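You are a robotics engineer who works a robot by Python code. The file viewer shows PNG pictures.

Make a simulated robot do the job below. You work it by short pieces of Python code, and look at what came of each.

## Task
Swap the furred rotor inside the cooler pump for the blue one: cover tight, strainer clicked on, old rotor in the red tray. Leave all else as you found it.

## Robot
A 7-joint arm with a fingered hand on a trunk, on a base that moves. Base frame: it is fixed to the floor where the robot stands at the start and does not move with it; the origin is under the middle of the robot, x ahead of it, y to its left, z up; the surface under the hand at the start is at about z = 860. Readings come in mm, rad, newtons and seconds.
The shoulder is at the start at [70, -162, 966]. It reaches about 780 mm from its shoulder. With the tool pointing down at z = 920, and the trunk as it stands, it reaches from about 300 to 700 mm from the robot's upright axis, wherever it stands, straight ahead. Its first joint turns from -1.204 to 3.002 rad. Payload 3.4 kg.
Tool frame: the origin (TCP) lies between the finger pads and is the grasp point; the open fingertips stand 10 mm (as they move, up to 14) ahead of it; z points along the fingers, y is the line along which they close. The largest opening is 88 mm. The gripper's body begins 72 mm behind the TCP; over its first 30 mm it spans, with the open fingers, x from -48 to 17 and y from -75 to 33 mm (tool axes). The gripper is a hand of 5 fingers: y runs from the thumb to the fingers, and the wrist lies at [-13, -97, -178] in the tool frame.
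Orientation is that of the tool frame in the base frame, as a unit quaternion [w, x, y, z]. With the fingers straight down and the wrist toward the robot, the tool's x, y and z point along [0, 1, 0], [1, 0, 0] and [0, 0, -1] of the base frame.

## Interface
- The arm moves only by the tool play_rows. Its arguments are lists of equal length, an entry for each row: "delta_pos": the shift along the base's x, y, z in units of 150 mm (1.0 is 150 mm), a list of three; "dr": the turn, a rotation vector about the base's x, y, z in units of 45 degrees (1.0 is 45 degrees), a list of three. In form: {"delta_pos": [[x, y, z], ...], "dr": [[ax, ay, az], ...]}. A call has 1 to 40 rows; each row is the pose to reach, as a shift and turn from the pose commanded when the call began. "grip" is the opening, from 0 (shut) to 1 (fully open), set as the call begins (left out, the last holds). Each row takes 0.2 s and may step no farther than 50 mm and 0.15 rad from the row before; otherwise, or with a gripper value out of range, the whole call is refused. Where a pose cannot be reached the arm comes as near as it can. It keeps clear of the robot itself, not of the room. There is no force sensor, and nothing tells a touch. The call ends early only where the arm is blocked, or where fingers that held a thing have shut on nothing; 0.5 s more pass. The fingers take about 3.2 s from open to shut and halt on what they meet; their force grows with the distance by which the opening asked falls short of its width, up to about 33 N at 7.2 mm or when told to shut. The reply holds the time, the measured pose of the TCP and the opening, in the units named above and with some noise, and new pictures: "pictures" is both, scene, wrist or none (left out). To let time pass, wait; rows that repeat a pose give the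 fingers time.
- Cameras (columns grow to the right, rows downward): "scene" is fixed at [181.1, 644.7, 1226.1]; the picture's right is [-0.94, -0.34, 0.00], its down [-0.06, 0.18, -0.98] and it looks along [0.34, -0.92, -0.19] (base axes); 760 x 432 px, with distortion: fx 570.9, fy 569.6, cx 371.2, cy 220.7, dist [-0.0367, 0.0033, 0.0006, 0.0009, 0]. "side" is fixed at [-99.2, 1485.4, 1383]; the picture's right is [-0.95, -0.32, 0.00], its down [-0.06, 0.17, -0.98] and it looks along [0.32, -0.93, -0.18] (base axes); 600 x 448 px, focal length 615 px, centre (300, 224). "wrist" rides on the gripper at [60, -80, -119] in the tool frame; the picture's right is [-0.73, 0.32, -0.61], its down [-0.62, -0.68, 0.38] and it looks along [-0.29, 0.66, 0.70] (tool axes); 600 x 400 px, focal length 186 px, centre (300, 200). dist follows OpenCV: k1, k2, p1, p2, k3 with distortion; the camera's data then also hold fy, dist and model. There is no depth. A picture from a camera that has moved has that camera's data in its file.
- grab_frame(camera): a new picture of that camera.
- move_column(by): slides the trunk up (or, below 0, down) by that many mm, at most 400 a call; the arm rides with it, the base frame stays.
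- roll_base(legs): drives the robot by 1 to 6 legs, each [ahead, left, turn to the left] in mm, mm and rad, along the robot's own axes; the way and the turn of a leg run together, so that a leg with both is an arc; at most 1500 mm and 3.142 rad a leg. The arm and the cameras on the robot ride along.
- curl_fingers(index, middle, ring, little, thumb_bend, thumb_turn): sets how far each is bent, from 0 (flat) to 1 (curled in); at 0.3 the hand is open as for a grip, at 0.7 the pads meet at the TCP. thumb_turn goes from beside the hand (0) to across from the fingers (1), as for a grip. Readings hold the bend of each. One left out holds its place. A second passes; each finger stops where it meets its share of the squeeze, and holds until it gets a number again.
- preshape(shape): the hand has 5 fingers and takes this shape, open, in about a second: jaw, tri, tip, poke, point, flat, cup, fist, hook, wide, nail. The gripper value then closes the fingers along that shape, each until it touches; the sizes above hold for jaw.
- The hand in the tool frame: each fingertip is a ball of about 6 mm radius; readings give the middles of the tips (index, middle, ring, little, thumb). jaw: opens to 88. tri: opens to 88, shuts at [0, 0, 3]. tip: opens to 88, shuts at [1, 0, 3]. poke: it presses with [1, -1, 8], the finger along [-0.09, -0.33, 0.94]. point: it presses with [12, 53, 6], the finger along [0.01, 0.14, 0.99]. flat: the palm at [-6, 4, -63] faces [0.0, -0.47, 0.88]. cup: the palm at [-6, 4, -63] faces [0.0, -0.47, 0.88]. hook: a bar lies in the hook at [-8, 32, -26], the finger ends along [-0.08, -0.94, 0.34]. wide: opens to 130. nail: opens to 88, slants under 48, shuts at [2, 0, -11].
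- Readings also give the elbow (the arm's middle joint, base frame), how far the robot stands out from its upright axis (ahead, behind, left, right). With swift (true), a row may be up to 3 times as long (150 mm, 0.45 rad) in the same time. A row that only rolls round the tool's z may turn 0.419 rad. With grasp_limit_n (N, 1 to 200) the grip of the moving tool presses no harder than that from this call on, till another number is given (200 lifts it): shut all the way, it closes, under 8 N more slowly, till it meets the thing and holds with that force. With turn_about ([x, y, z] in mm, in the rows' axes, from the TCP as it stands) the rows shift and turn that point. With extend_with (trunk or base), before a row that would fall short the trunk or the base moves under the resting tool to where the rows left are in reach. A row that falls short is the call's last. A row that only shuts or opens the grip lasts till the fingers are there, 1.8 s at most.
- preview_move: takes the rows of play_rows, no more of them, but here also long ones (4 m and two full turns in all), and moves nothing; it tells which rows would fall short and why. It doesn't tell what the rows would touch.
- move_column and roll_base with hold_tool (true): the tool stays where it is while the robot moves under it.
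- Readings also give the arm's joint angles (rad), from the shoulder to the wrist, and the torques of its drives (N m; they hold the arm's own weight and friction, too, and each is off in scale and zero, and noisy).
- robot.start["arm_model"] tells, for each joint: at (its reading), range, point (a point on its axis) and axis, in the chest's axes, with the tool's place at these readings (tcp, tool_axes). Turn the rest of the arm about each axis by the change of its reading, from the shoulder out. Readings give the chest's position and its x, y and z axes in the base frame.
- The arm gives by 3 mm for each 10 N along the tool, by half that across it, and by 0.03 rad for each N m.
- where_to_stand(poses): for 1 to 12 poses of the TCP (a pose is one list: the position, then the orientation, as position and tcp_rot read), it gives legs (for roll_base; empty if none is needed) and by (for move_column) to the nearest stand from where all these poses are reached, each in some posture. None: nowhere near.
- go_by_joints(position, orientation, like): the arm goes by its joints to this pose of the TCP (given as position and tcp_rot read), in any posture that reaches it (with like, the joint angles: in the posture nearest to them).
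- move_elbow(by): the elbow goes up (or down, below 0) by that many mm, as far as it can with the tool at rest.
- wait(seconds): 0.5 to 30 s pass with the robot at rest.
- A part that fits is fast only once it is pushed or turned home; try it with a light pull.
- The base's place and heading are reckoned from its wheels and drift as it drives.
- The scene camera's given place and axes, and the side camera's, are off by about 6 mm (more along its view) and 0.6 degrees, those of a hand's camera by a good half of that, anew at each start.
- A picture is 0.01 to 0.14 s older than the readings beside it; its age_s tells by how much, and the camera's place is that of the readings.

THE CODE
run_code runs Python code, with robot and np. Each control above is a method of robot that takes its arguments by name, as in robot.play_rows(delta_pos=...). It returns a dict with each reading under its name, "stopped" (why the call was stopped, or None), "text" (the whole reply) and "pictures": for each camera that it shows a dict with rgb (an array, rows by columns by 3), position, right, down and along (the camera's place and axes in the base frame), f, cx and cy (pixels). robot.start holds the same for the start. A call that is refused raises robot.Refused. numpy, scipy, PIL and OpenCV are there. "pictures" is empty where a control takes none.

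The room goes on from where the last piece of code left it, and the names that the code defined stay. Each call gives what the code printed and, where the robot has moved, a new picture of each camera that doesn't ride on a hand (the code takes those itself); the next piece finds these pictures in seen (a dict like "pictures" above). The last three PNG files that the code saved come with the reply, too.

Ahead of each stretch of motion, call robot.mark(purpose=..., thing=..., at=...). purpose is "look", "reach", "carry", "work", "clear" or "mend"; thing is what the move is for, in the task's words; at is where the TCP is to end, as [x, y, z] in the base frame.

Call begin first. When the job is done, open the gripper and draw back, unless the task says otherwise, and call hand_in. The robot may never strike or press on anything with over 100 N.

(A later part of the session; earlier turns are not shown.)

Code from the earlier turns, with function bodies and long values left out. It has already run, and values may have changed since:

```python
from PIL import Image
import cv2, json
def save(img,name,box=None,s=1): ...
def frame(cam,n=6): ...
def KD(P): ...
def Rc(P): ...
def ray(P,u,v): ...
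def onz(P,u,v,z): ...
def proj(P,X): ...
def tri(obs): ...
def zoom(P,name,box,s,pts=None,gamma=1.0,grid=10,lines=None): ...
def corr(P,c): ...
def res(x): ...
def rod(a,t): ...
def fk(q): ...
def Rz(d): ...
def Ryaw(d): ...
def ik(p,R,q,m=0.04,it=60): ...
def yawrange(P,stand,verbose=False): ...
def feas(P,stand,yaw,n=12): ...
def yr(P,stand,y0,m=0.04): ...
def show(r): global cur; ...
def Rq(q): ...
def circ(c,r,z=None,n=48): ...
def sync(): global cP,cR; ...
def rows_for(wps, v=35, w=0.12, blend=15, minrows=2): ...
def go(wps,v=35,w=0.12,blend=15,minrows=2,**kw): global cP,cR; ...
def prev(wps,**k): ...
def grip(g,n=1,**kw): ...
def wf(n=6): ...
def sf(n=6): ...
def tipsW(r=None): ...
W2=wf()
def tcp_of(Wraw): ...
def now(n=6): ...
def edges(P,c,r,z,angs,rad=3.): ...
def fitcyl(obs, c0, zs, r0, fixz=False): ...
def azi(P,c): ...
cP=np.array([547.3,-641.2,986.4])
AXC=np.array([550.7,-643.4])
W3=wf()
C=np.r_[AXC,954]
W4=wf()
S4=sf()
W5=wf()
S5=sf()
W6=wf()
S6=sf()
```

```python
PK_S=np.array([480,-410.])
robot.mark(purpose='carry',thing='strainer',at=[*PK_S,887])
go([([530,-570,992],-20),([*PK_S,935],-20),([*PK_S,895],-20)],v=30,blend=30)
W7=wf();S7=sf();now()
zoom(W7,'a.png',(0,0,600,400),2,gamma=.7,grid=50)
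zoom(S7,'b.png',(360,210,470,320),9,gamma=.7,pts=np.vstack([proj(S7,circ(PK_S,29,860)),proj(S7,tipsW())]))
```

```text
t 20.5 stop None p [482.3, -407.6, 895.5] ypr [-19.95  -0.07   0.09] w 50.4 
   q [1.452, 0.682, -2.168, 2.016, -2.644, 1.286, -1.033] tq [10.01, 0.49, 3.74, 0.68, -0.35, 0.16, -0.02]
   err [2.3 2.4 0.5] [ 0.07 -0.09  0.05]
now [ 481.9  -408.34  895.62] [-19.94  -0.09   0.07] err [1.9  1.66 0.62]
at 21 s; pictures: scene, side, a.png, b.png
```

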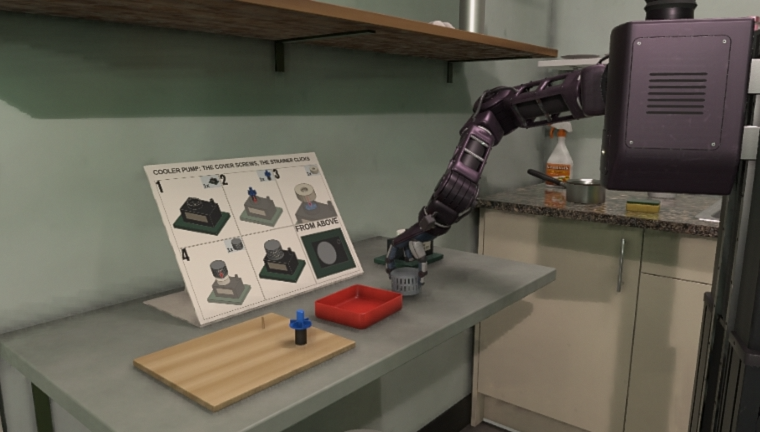

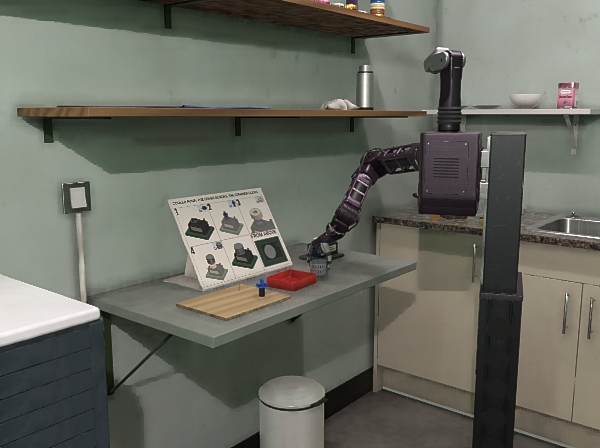

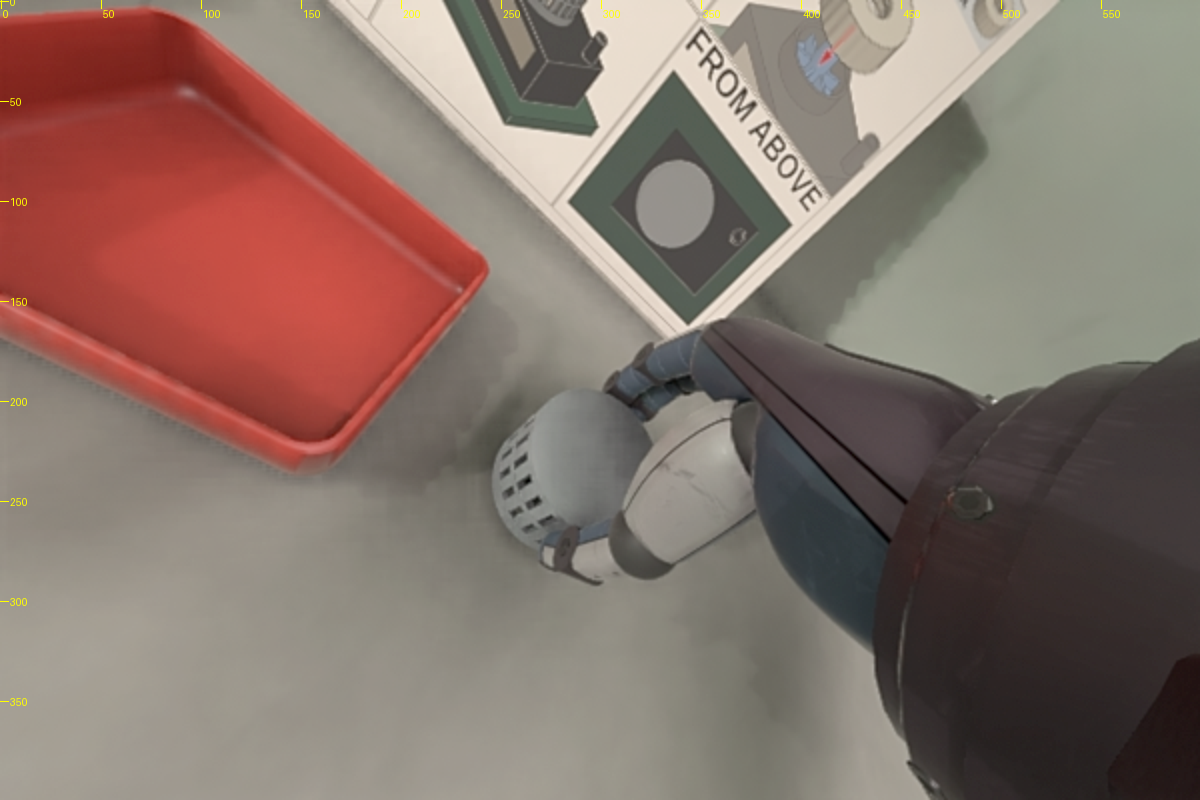

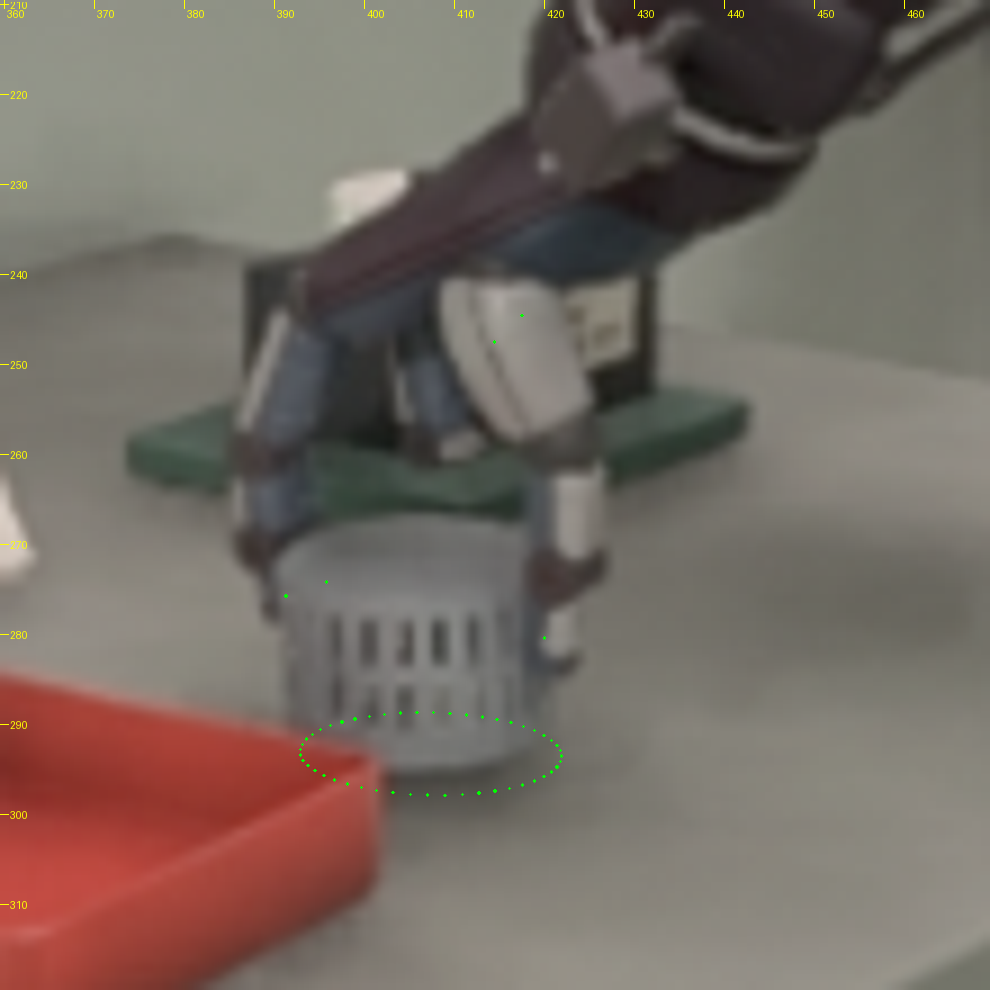

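```python
go([([*PK_S,887.5],-20)],v=4)
Wp=wf(3);now()
robot.mark(purpose='clear',thing='strainer',at=[*PK_S,930])
grip(0.9)
W8=wf();now();G_park=cP.copy()
robot.mark(purpose='reach',thing='cover',at=[*AXC,930])
prev([([*PK_S,935],-20),([520,-560,975],-55),([*AXC,975],-100),([*AXC,930],-100)])
zoom(W8,'a.png',(220,160,380,320),6,gamma=.7);zoom(Wp,'b.png',(220,160,380,320),6,gamma=.7)
```

```text
t 21.6 stop None p [481.3, -407.6, 887.8] ypr [-19.95   0.03   0.16] w 50.9 
   q [1.431, 0.675, -2.169, 2.002, -2.662, 1.281, -1.025] tq [10.09, -0.02, 3.48, 0.81, -0.44, 0.2, 0.08]
   err [1.3 2.4 0.3] [ 0.16 -0.03  0.05]
now [ 480.66 -408.49  887.53] [-19.88  -0.14   0.03] err [0.66 1.51 0.03]
t 23.0 stop None p [481.5, -407.7, 887.9] ypr [-19.95  -0.07   0.09] w 79.5 
   q [1.433, 0.675, -2.169, 2.002, -2.662, 1.281, -1.025] tq [10.47, 0.55, 3.66, 0.95, -0.3, 0.24, 0.06]
   tips [[7.6, 44.8, 3.6], [-7.9, 45.5, 4.8], [-20.8, -5.9, -47.0], [-31.3, -5.8, -53.4], [-0.4, -46.1, 2.2]] bend [0.34, 0.34, 0.96, 0.97, 0.34, 0.98]
now [ 480.76 -408.59  887.64] [-19.9   -0.15   0.04] err [0.76 1.41 0.14]
every row is in reach
fingertips at the last pose, as now bent (base frame): [[551.0, -688.0, 927.0], [536.0, -686.0, 926.0], [532.0, -632.0, 977.0], [522.0, -631.0, 983.0], [560.0, -596.0, 928.0]]
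at 23 s; pictures: scene, side, a.png, b.png
```

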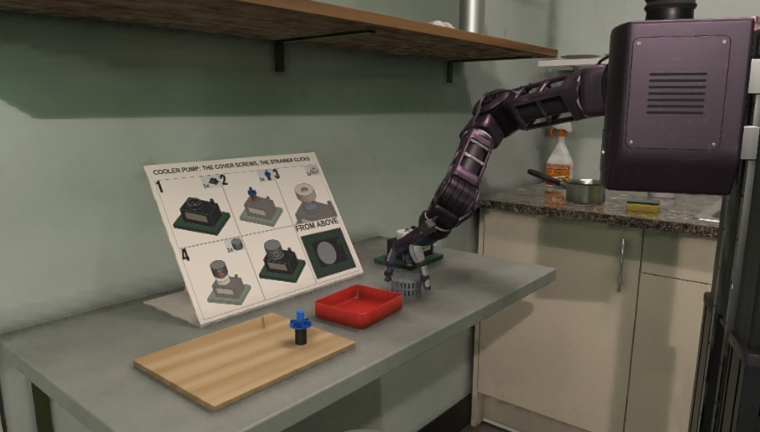

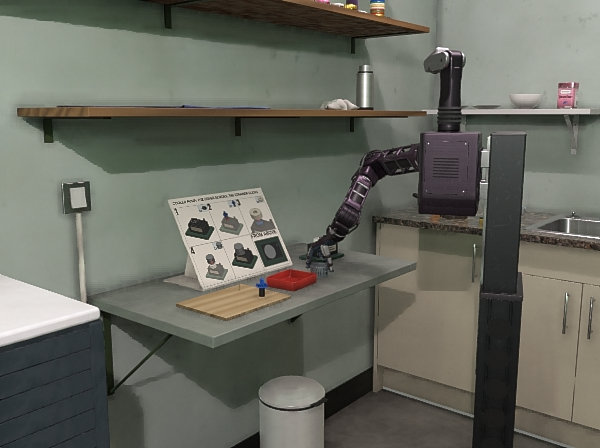

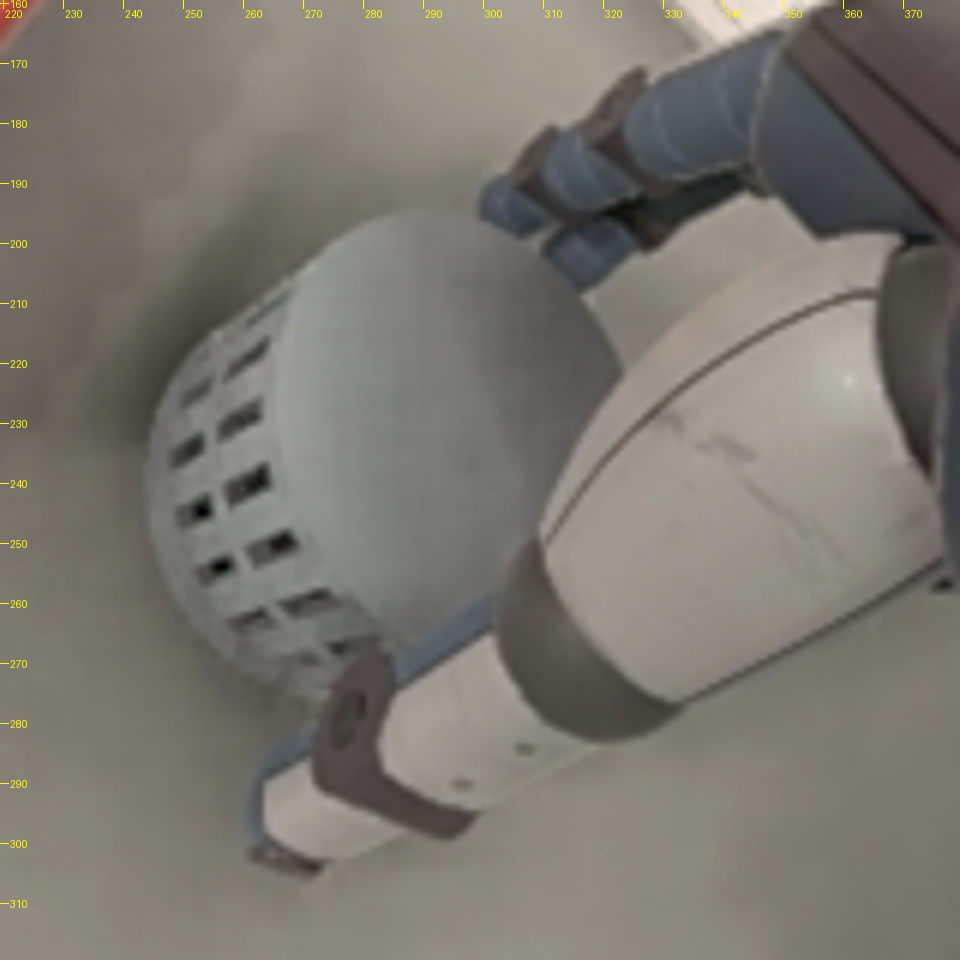

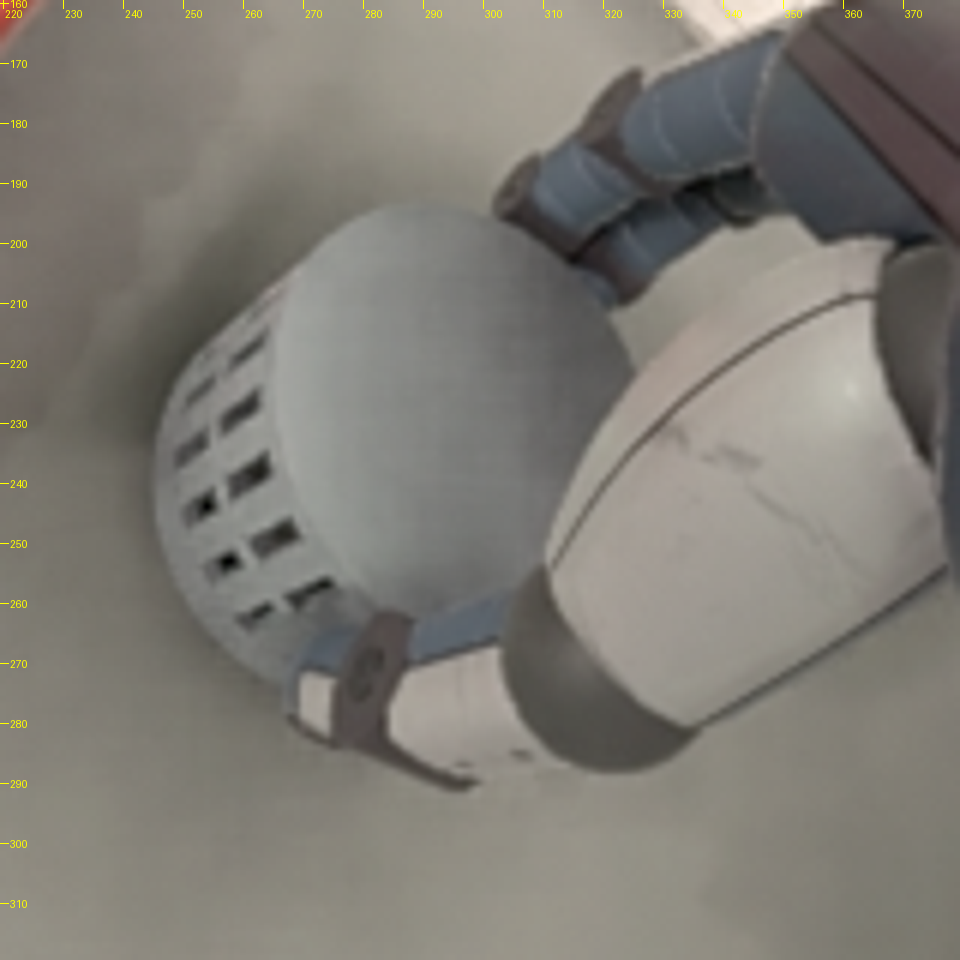

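```python
Cs=np.r_[PK_S+[3,3],898];a=azi(W8,Cs);o=[(W8,0,edges(W8,Cs,30,898,a+180+np.arange(20,90,5),3)),(W8,1,edges(W8,Cs,30,860,a+np.arange(-65,20,5),3))]
print('parked',fitcyl(o,Cs,[898,860],29.7,True))
robot.mark(purpose='clear',thing='strainer',at=[*PK_S,925])
go([([*PK_S,922],-20)],v=25)
W9=wf(4)
robot.mark(purpose='reach',thing='cover',at=[*AXC,930])
go([([495,-470,965],-35),([540,-610,972],-85),([*AXC,958],-105)],v=35,w=.13,blend=35,grip=0.69,grasp_limit_n=200)
print(cur['fingertips'],cur['text'].split('elbow')[1][:120])
W10=wf();S10=sf();now();C=np.r_[AXC,935.5];NZ=np.r_[AXC+[1.3,-55.3],940]
zoom(W10,'a.png',(200,150,370,320),7,gamma=.7,pts=np.vstack([proj(W10,circ(C,27)),proj(W10,circ(C,27,916.4)),proj(W10,circ(NZ,6.4,n=16))]))
zoom(S10,'b.png',(360,170,460,270),10,gamma=.7,pts=proj(S10,tipsW()))
```

```text
parked (array([ 482.03, -405.12,   29.37]), np.float64(0.14178093095354427))
t 24.1 stop None p [480.6, -408.9, 923.4] ypr [-19.95  -0.07   0.09] w 79.5 
   q [1.513, 0.716, -2.145, 2.089, -2.59, 1.325, -1.063] tq [9.82, -0.23, 3.83, 0.6, -0.32, 0.15, 0.01]
   err [0.6 1.1 1.4] [ 0.07 -0.09  0.05]
t 28.0 stop None p [551.3, -641.4, 960.7] ypr [-104.93   -0.01   -0.11] w 63.7 
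   q [1.696, 0.665, -2.356, 1.196, -1.677, 1.41, -0.747] tq [13.02, -0.43, 2.63, -1.51, -0.36, 0.29, -0.03]
   err [0.6 2.  2.7] [0.01 0.11 0.07]
[[6.8, 36.0, 4.9], [-8.0, 35.8, 2.9], [-20.9, -5.2, -46.2], [-30.5, -7.1, -52.3], [0.0, -36.9, 3.4]] : [347.6, -595.7, 1277.8]
joints allow a turn about the tool's z of: [0.175, -1.745]
trunk travel left (down, up): [-752
now [ 551.87 -641.85  959.12] [-104.97    0.03   -0.18] err [1.17 1.55 1.12]
at 28 s; pictures: scene, side, a.png, b.png
```

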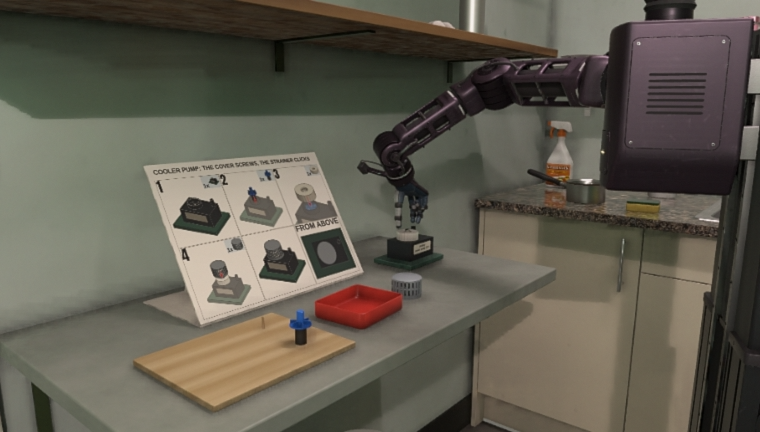

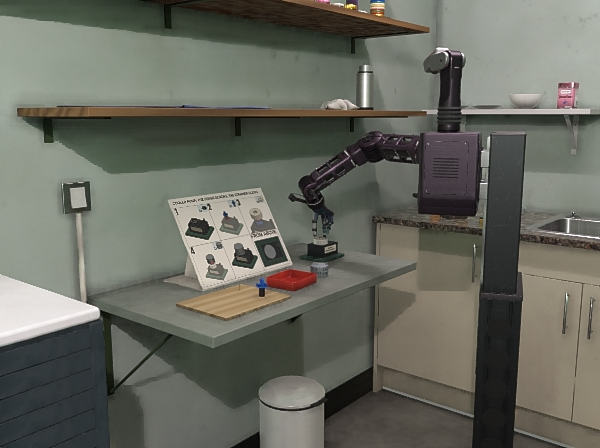

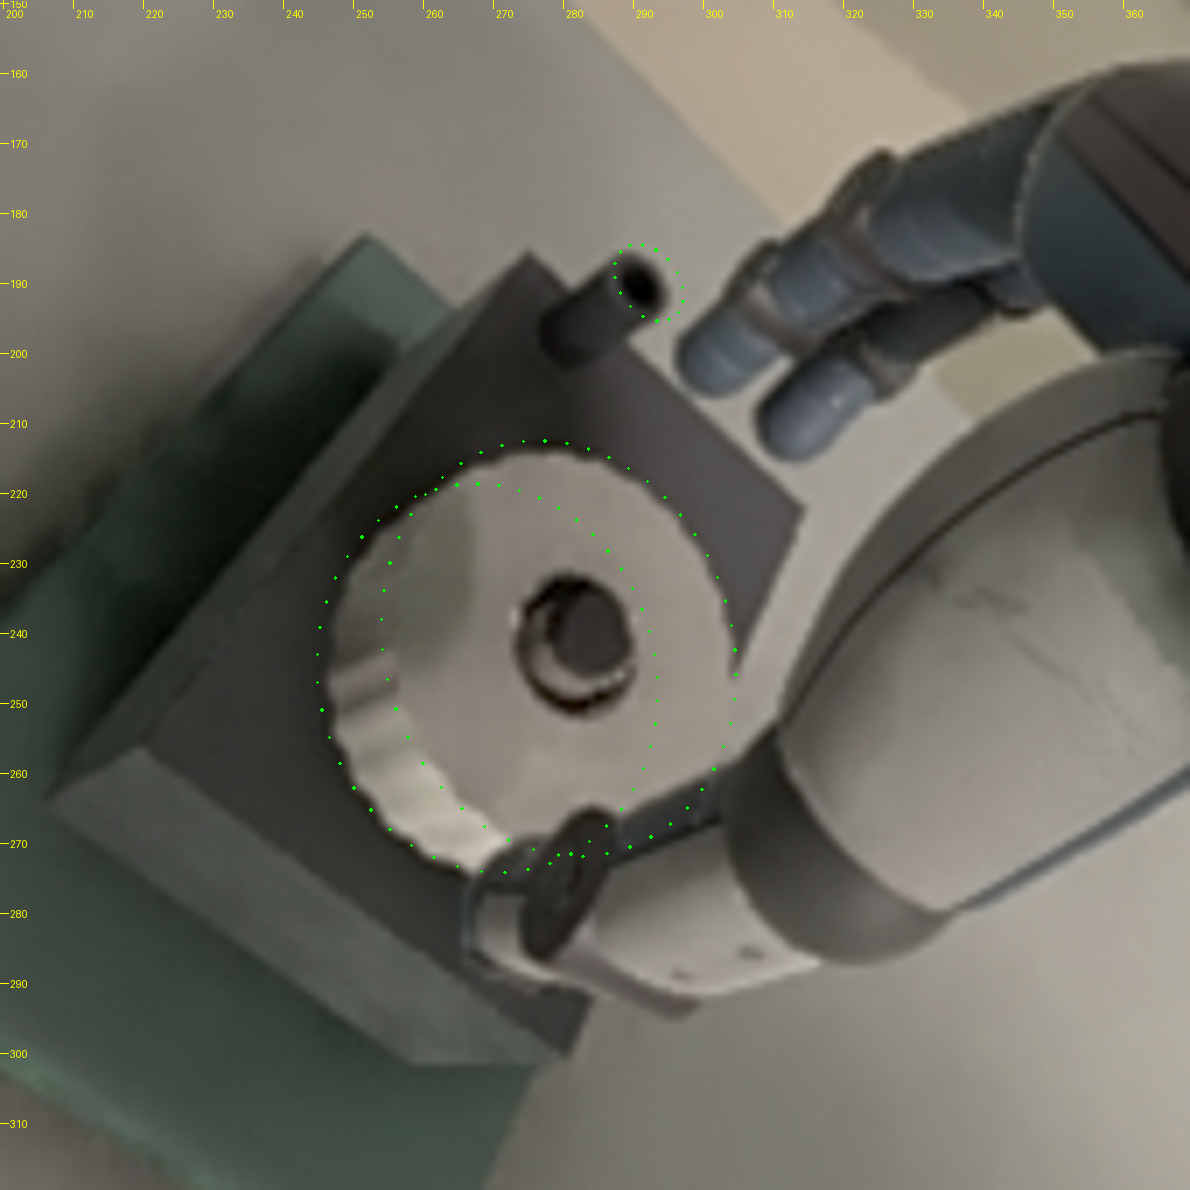

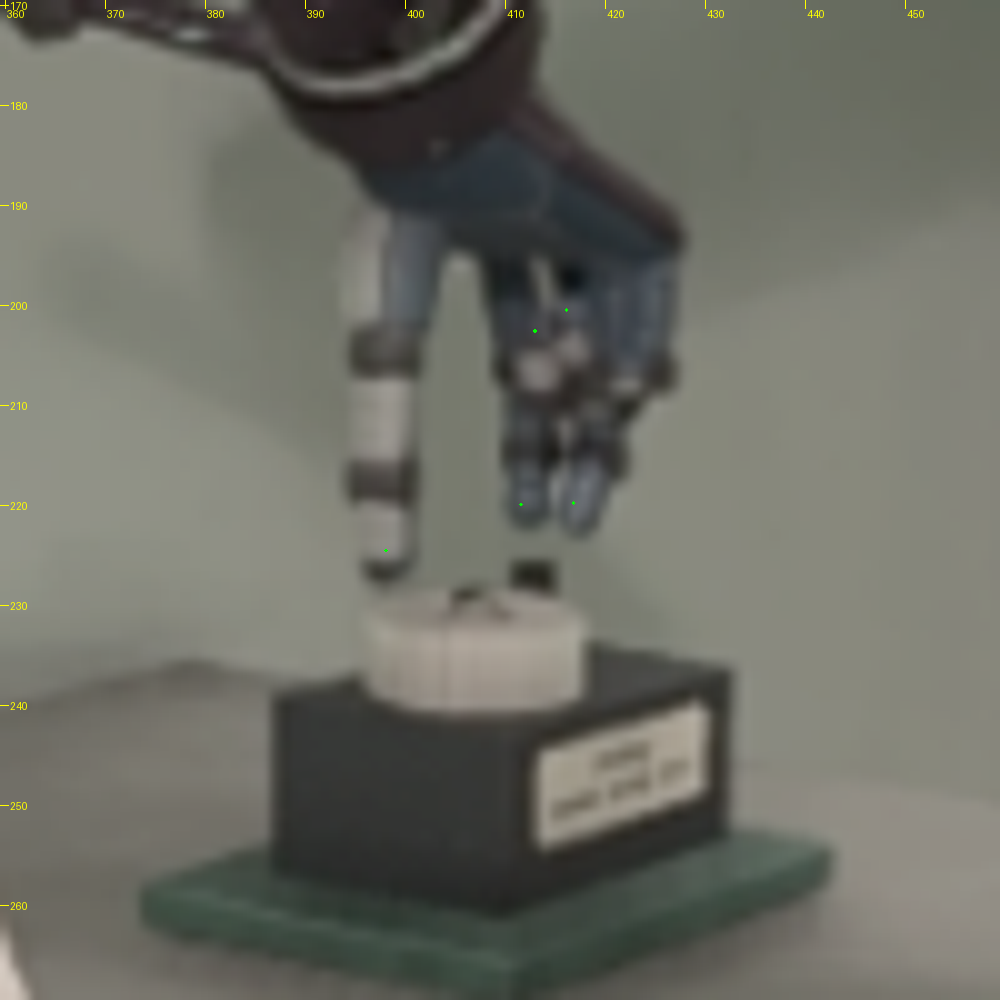

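```python
a=azi(W10,C);o10=[(W10,0,edges(W10,C,26,935.5,a+180+np.arange(-40,90,4),2.5)),(W10,1,edges(W10,C,26,916.6,a+np.arange(-75,50,4),2.5))]
print(fitcyl(o10,C,[935.5,916.6],26,True))
a=azi(W6,C);o6=[(W6,1,edges(W6,C,26,916.6,a+np.arange(-55,60,4),2.5))]
print(fitcyl(o6,C,[935.5,916.6],26,True),fitcyl(o6+o10,C,[935.5,916.6],26))
print(fitcyl([(W10,0,edges(W10,C,9,935.5,np.arange(0,360,10),2))],C,[935.5],9,True))
print('stem top',[onz(W10,283.5,239.5,z) for z in (935,937,939)], 'nozzle',tri([(W10,290.7,190.5),(S10,412.7,226)]),onz(W10,281,197.8,916.4))
for nm,o in [('bl',[(W2,247.8,206.7),(W3,264,192.2),(W6,245,210.3),(W10,207+12.5,256.3),(S4,386.8,238.7)]),('br',[(W2,292.5,306),(W3,318,310),(W6,288.5,310),(W10,314.6,222.3),(S4,432.8,236.3)])]: print(nm,tri(o))
prev([([*AXC,930],-105),([*AXC,930],5)],blend=0,w=.1)
```

```text
(array([ 550.04, -642.67,   26.12]), np.float64(0.1924401448014308))
(array([ 550.7 , -644.29,   26.28]), np.float64(0.1378314985143767)) (array([ 550.54, -643.09,   25.51,  936.14,  916.44]), np.float64(0.2738773442497333))
(array([ 550.18, -642.77,    8.79]), np.float64(0.35074414840184254))
stem top [array([ 548.59, -645.1 ,  935.  ]), array([ 549.72, -644.21,  937.  ]), array([ 550.85, -643.32,  939.  ])] nozzle (array([ 551.75, -699.99,  936.19]), [0.1, 0.1]) [ 551.51 -699.91  916.4 ]
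bl (array([ 593.5 , -619.34,  917.86]), [0.0, 0.9, 1.0, 0.6, 0.7])
br (array([ 498.49, -691.36,  915.94]), [0.8, 0.8, 0.4, 0.8, 0.4])
every row is in reach
fingertips at the last pose, as now bent (base frame): [[587.0, -632.0, 926.0], [588.0, -647.0, 927.0], [548.0, -663.0, 976.0], [547.0, -672.0, 982.0], [515.0, -645.0, 927.0]]
at 28 s; pictures: scene, side
```

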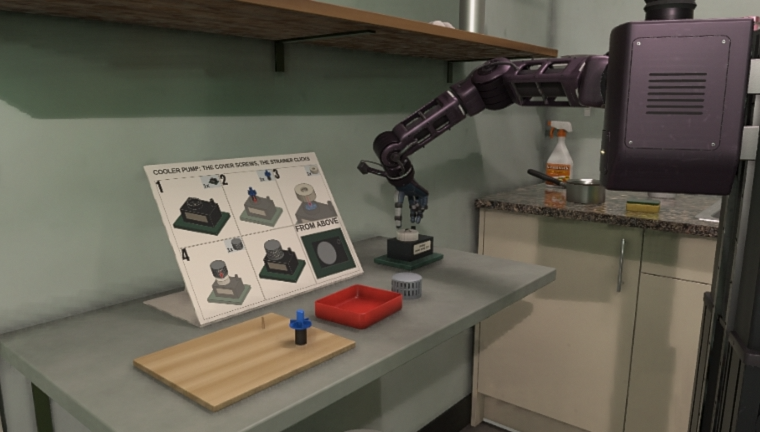

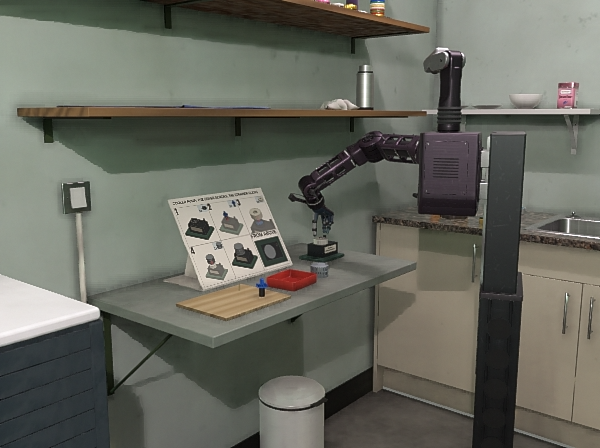

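```python
cP=cP+[0.7,1.2,0.3];AXC=np.array([550.6,-643.1])
go([([*AXC,930],-105)],v=14)
now();Wa=wf(4)
grip(0.0);now();Wb=wf(4)
robot.mark(purpose='work',thing='cover',at=[*AXC,931])
go([([*AXC,930.2],-80)],w=.09);print(cur['fingertips']);now()
Wc=wf();Sc=sf()
def topview(P,c,z,half=45,s=8,gamma=.7):
    g=np.arange(-half,half,1/s);xx,yy=np.meshgrid(g,g)
    G=np.c_[c[0]-yy.ravel(),c[1]-xx.ravel(),np.full(xx.size,z)];cc=(G-P['position'])@Rc(P).T
    m=(cc[:,:2]/cc[:,2:]*P['f']+[P['cx'],P['cy']]).reshape(len(g),len(g),2).astype(np.float32)
    return (255*(cv2.remap(P['rgb'],m[...,0],m[...,1],cv2.INTER_CUBIC)/255)**gamma).astype(np.uint8)
def multi(Ps,name,box,s,gamma=.7):
    ims=[np.array(Image.fromarray((255*(P['rgb']/255.)**gamma).astype(np.uint8)).crop(box).resize(((box[2]-box[0])*s,(box[3]-box[1])*s),Image.BICUBIC)) for P in Ps]
    Image.fromarray(np.hstack(ims)).save(name)
multi([Wa,Wb,Wc],'a.png',(235,175,345,300),6)
multi([S10,Sc],'b.png',(365,190,455,275),9)
```

```text
t 29.2 stop None p [550.3, -642.4, 930.5] ypr [-104.93   -0.01   -0.11] w 63.7 
   q [1.618, 0.642, -2.353, 1.138, -1.688, 1.361, -0.738] tq [12.87, -0.57, 2.62, -1.49, -0.29, 0.33, 0.09]
   err [-0.3  0.7  0.5] [0.01 0.11 0.07]
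now [ 549.64 -643.13  928.34] [-104.9    -0.16   -0.33] err [-0.96 -0.03 -1.66]
t 30.7 stop None p [551.5, -643.3, 929.4] ypr [-104.82    0.1    -0.13] w 35.1 
   q [1.618, 0.644, -2.353, 1.14, -1.688, 1.36, -0.738] tq [13.03, 0.98, 2.17, -2.04, -0.56, 0.51, 0.15]
   tips [[6.5, 27.5, 2.6], [-8.0, 25.6, 2.3], [-20.8, -5.8, -51.1], [-30.5, -6.6, -55.9], [-1.5, -30.5, 2.9]] bend [0.51, 0.52, 0.99, 0.99, 0.55, 1.0]
now [ 549.8  -643.1   927.27] [-104.73   -0.05   -0.22] err [-0.8   0.   -2.73]
t 32.8 stop None p [552.4, -641.8, 930.3] ypr [-80.13  -0.02   0.23] w 33.3 
   q [1.674, 0.771, -2.367, 1.4, -1.984, 1.206, -0.885] tq [12.51, 0.88, 2.0, -1.62, -0.4, 1.15, -0.13]
   err [1.8 1.3 0.1] [ 0.02 -0.23 -0.13]
[[8.2, 26.4, 2.7], [-6.7, 26.9, 2.8], [-21.0, -3.9, -54.5], [-30.9, -4.9, -59.1], [-6.0, -29.3, 2.1]]
now [ 551.68 -642.47  929.16] [-80.11  -0.12   0.27] err [ 1.08  0.63 -1.04]
at 33 s; pictures: scene, side, a.png, b.png
```

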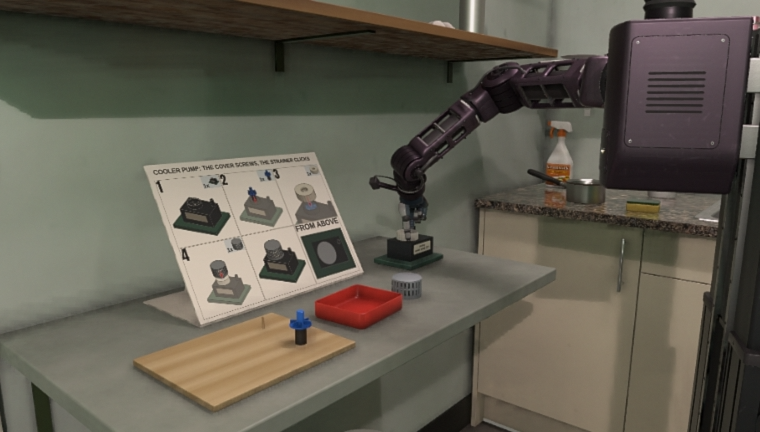

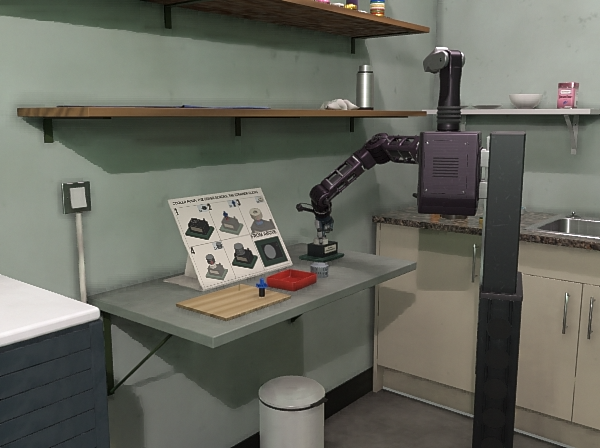

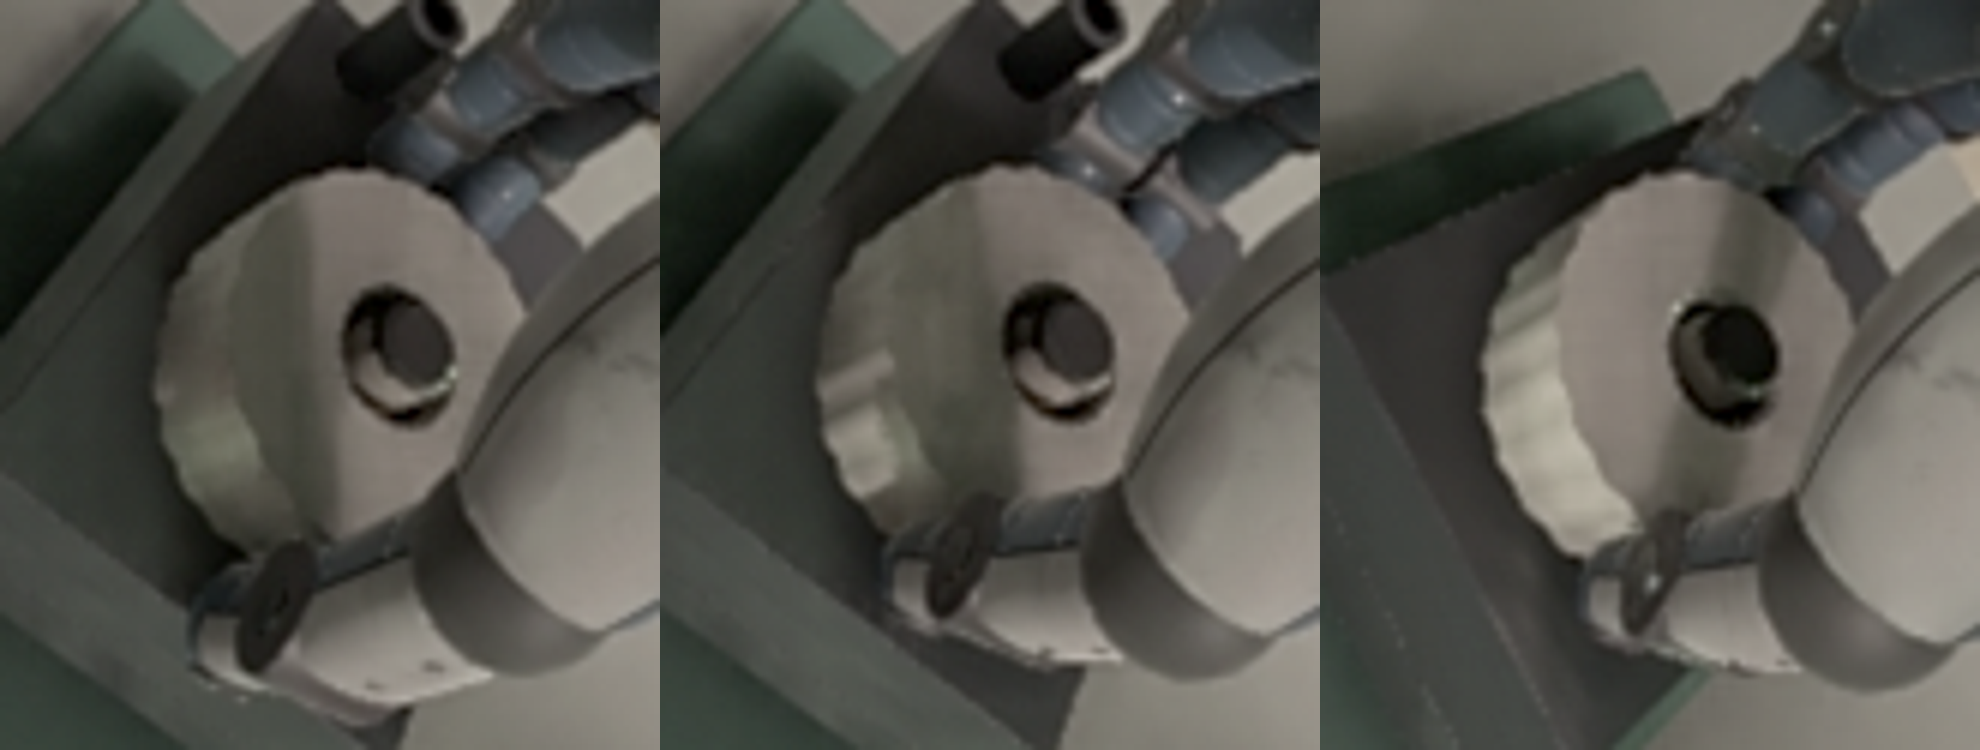

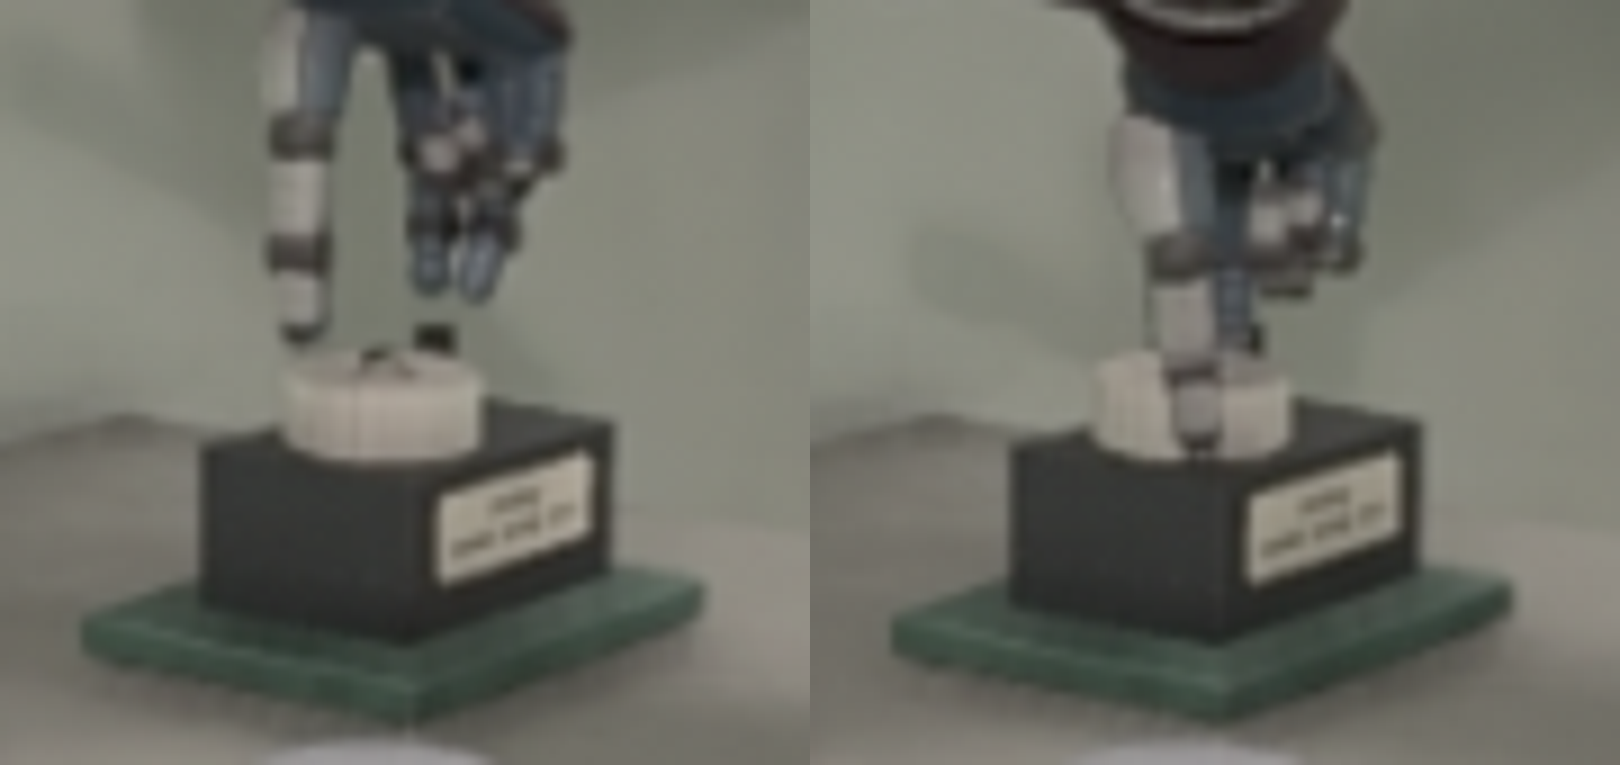

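```python
go([([*AXC,931.2],3)],w=.13);print(cur['fingertips']);now()
Wd=wf();Sd=sf(10)
multi([Wb,Wc,Wd],'a.png',(235,175,345,300),6)
multi([S6,Sd],'b.png',(380,205,440,265),14)
```

```text
t 35.9 stop None p [552.5, -642.8, 929.8] ypr [ 3.16  0.   -0.16] w 34.0 
   q [1.829, 1.056, -2.573, 1.494, -1.983, 0.229, -2.318] tq [8.76, -2.26, 3.0, -1.0, 0.15, -0.1, -0.05]
   err [ 1.9  0.3 -1.4] [-0.16 -0.    0.16]
[[7.4, 27.3, 3.5], [-7.5, 25.3, 3.0], [-21.0, -3.9, -54.5], [-30.9, -4.9, -59.1], [1.3, -28.7, 2.8]]
now [ 550.41 -643.78  931.18] [ 2.96 -0.28 -0.12] err [-0.19 -0.68 -0.02]
at 36 s; pictures: scene, side, a.png, b.png
```

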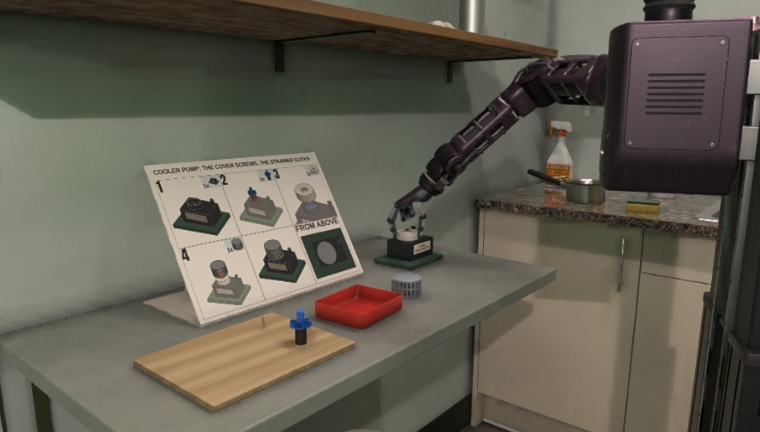

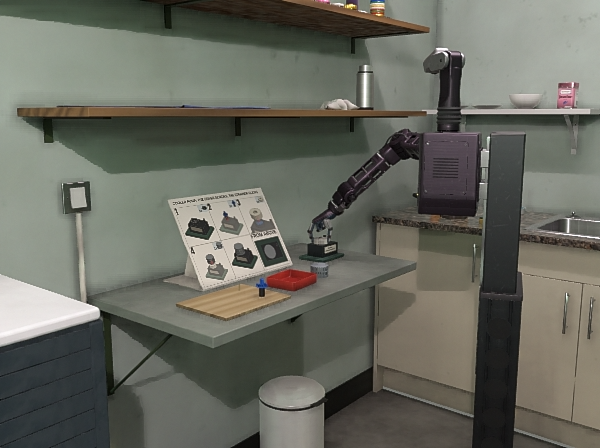

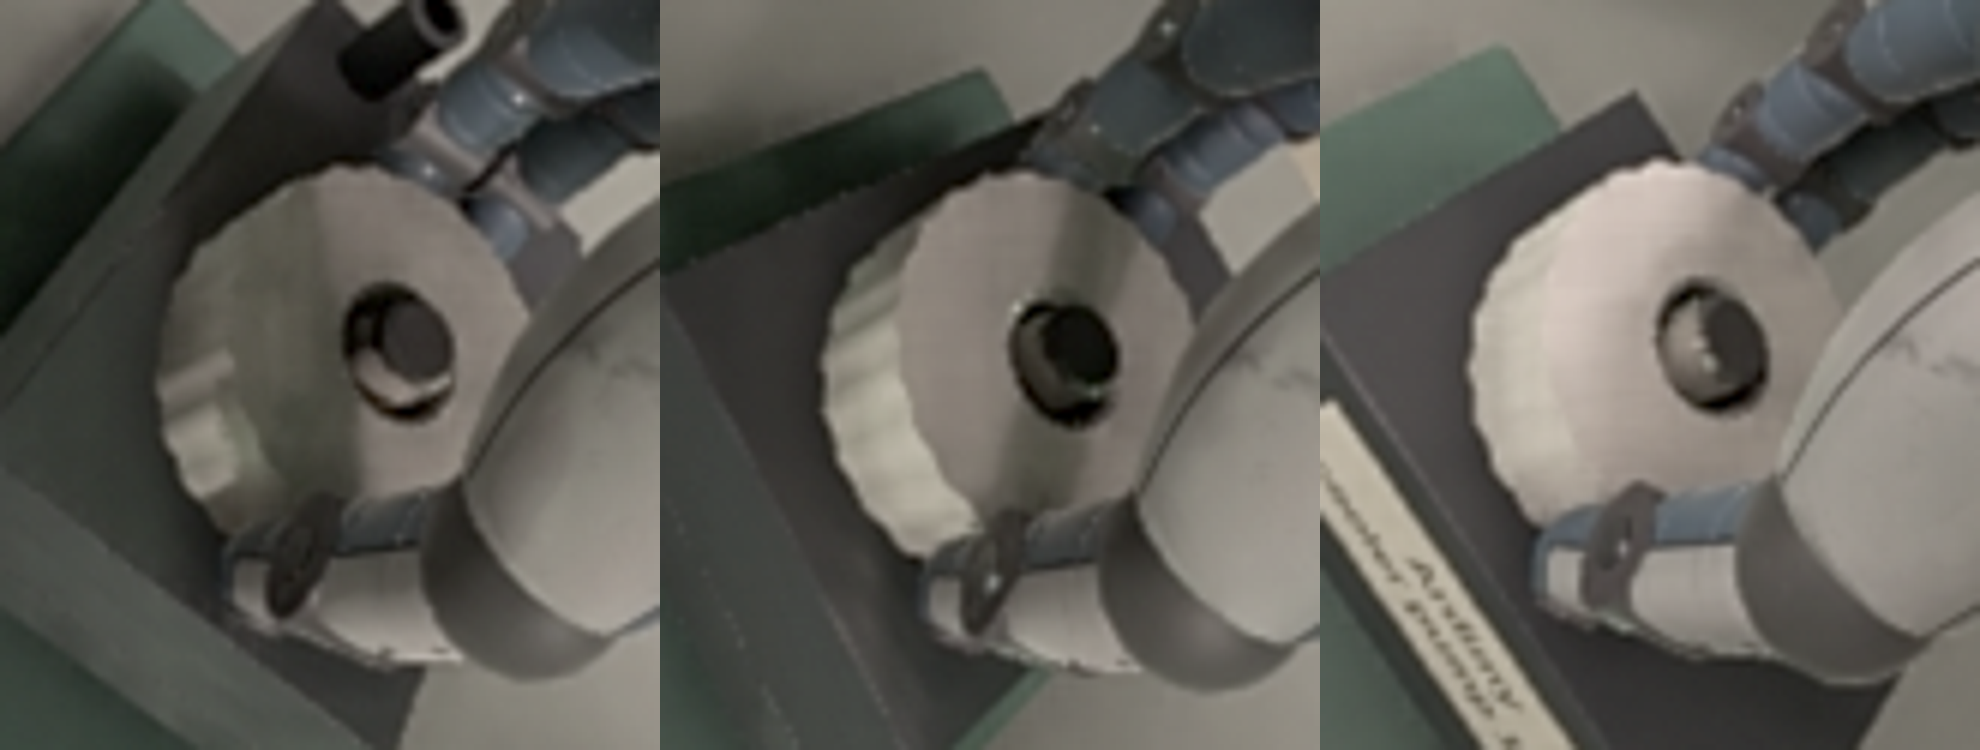

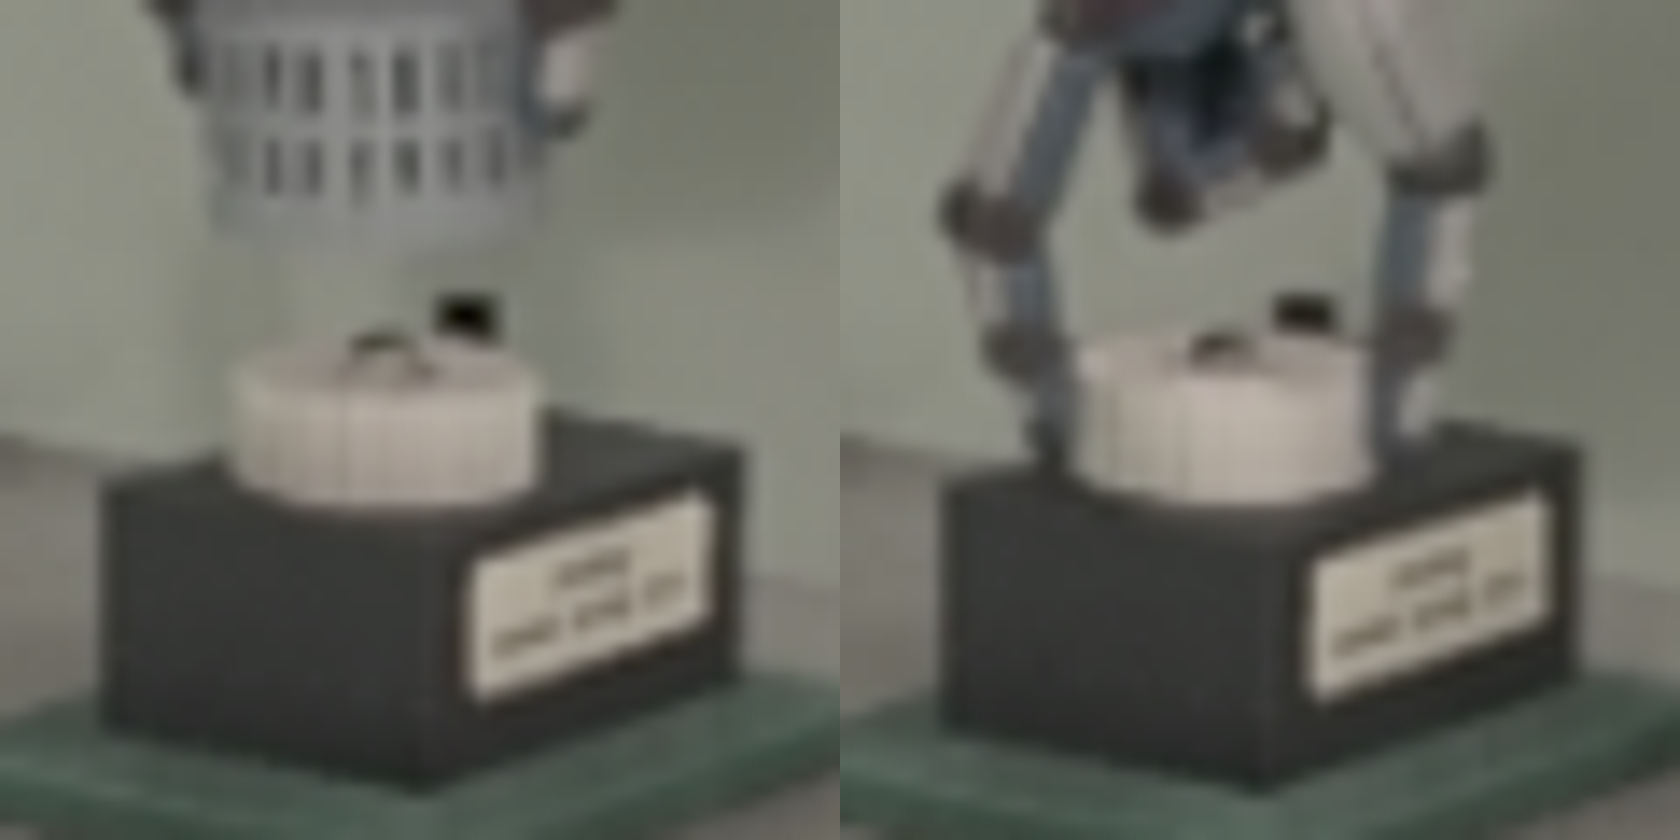

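```python
def edge_v(P,u0,u1,v0,v1):
    g=(P['rgb'][v0:v1,u0:u1].astype(float)/255).mean(2)**2.2;p=g.mean(1);d=np.abs(np.diff(p));k=d.argmax();lo=max(k-2,0);hi=min(k+3,len(d))
    dd=np.diff(p)[lo:hi];return v0+(dd*(np.arange(lo,hi)+.5)).sum()/dd.sum()
def cover_h(P): return (edge_v(S6,404,411,234,246)-edge_v(P,404,411,234,246))*2.4
print(cover_h(S10),cover_h(Sd))
def regrip(yaw,z,op=0.67,lim=200):
    robot.mark(purpose='reach',thing='cover',at=[*AXC,z])
    grip(op);h=cover_h(sf(8))
    go([([*AXC,z],yaw)],w=.145)
    grip(0.0,grasp_limit_n=lim);return h
print('h',regrip(-105,931,lim=20))
robot.mark(purpose='work',thing='cover',at=[*AXC,933])
go([([*AXC,933],3)],w=.13);print(cur['fingertips']);now()
We=wf();Se=sf(10);print('h',cover_h(Se))
multi([Wd,We],'a.png',(235,175,345,300),6)
multi([Sd,Se],'b.png',(380,205,440,265),14)
```

```text
0.033209137246899445 0.44002365433191243
t 38.1 stop None p [551.3, -641.9, 931.9] ypr [ 3.08  0.08 -0.08] w 61.0 
   q [1.824, 1.058, -2.564, 1.496, -1.984, 0.237, -2.316] tq [9.22, -2.19, 3.63, -1.03, 0.01, -0.39, 0.03]
   tips [[6.6, 35.6, 3.8], [-7.2, 36.1, 4.1], [-21.4, -6.6, -46.1], [-30.3, -7.2, -52.1], [0.3, -36.1, 3.0]] bend [0.43, 0.43, 0.95, 0.97, 0.42, 0.99]
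t 42.1 stop None p [551.2, -641.5, 931.9] ypr [-104.95    0.1    -0.13] w 60.7 
   q [1.588, 0.674, -2.258, 1.15, -1.752, 1.412, -0.737] tq [12.93, 0.36, 2.6, -1.19, -0.34, 0.28, 0.03]
   err [0.6 1.6 0.9] [0.13 0.1  0.05]
t 43.7 stop None p [551.2, -641.9, 931.7] ypr [-104.95    0.21   -0.14] w 40.7 
   q [1.587, 0.672, -2.258, 1.147, -1.752, 1.41, -0.74] tq [13.42, 0.32, 3.04, -1.77, -0.65, 0.27, 0.1]
   tips [[7.4, 28.6, 2.7], [-7.5, 27.2, 3.2], [-20.9, -5.9, -51.5], [-30.5, -6.9, -56.0], [-0.2, -29.5, 2.5]] bend [0.5, 0.51, 0.98, 1.0, 0.55, 1.0]
h 0.6663592803805158
t 47.4 stop None p [552.1, -643.2, 931.4] ypr [ 3.16 -0.    0.16] w 39.4 
   q [1.838, 1.056, -2.574, 1.492, -1.923, 0.234, -2.372] tq [9.52, -2.99, 3.92, -1.11, -0.02, -0.28, 0.08]
   err [ 1.5 -0.1 -1.6] [0.16 0.   0.16]
[[7.4, 28.6, 2.7], [-7.8, 27.4, 3.2], [-21.5, -3.6, -54.7], [-31.2, -5.5, -60.6], [0.4, -29.0, 2.7]]
now [ 551.41 -642.83  931.41] [2.97 0.1  0.12] err [ 0.81  0.27 -1.59]
h 2.7376172838291724
at 47 s; pictures: scene, side, a.png, b.png
```

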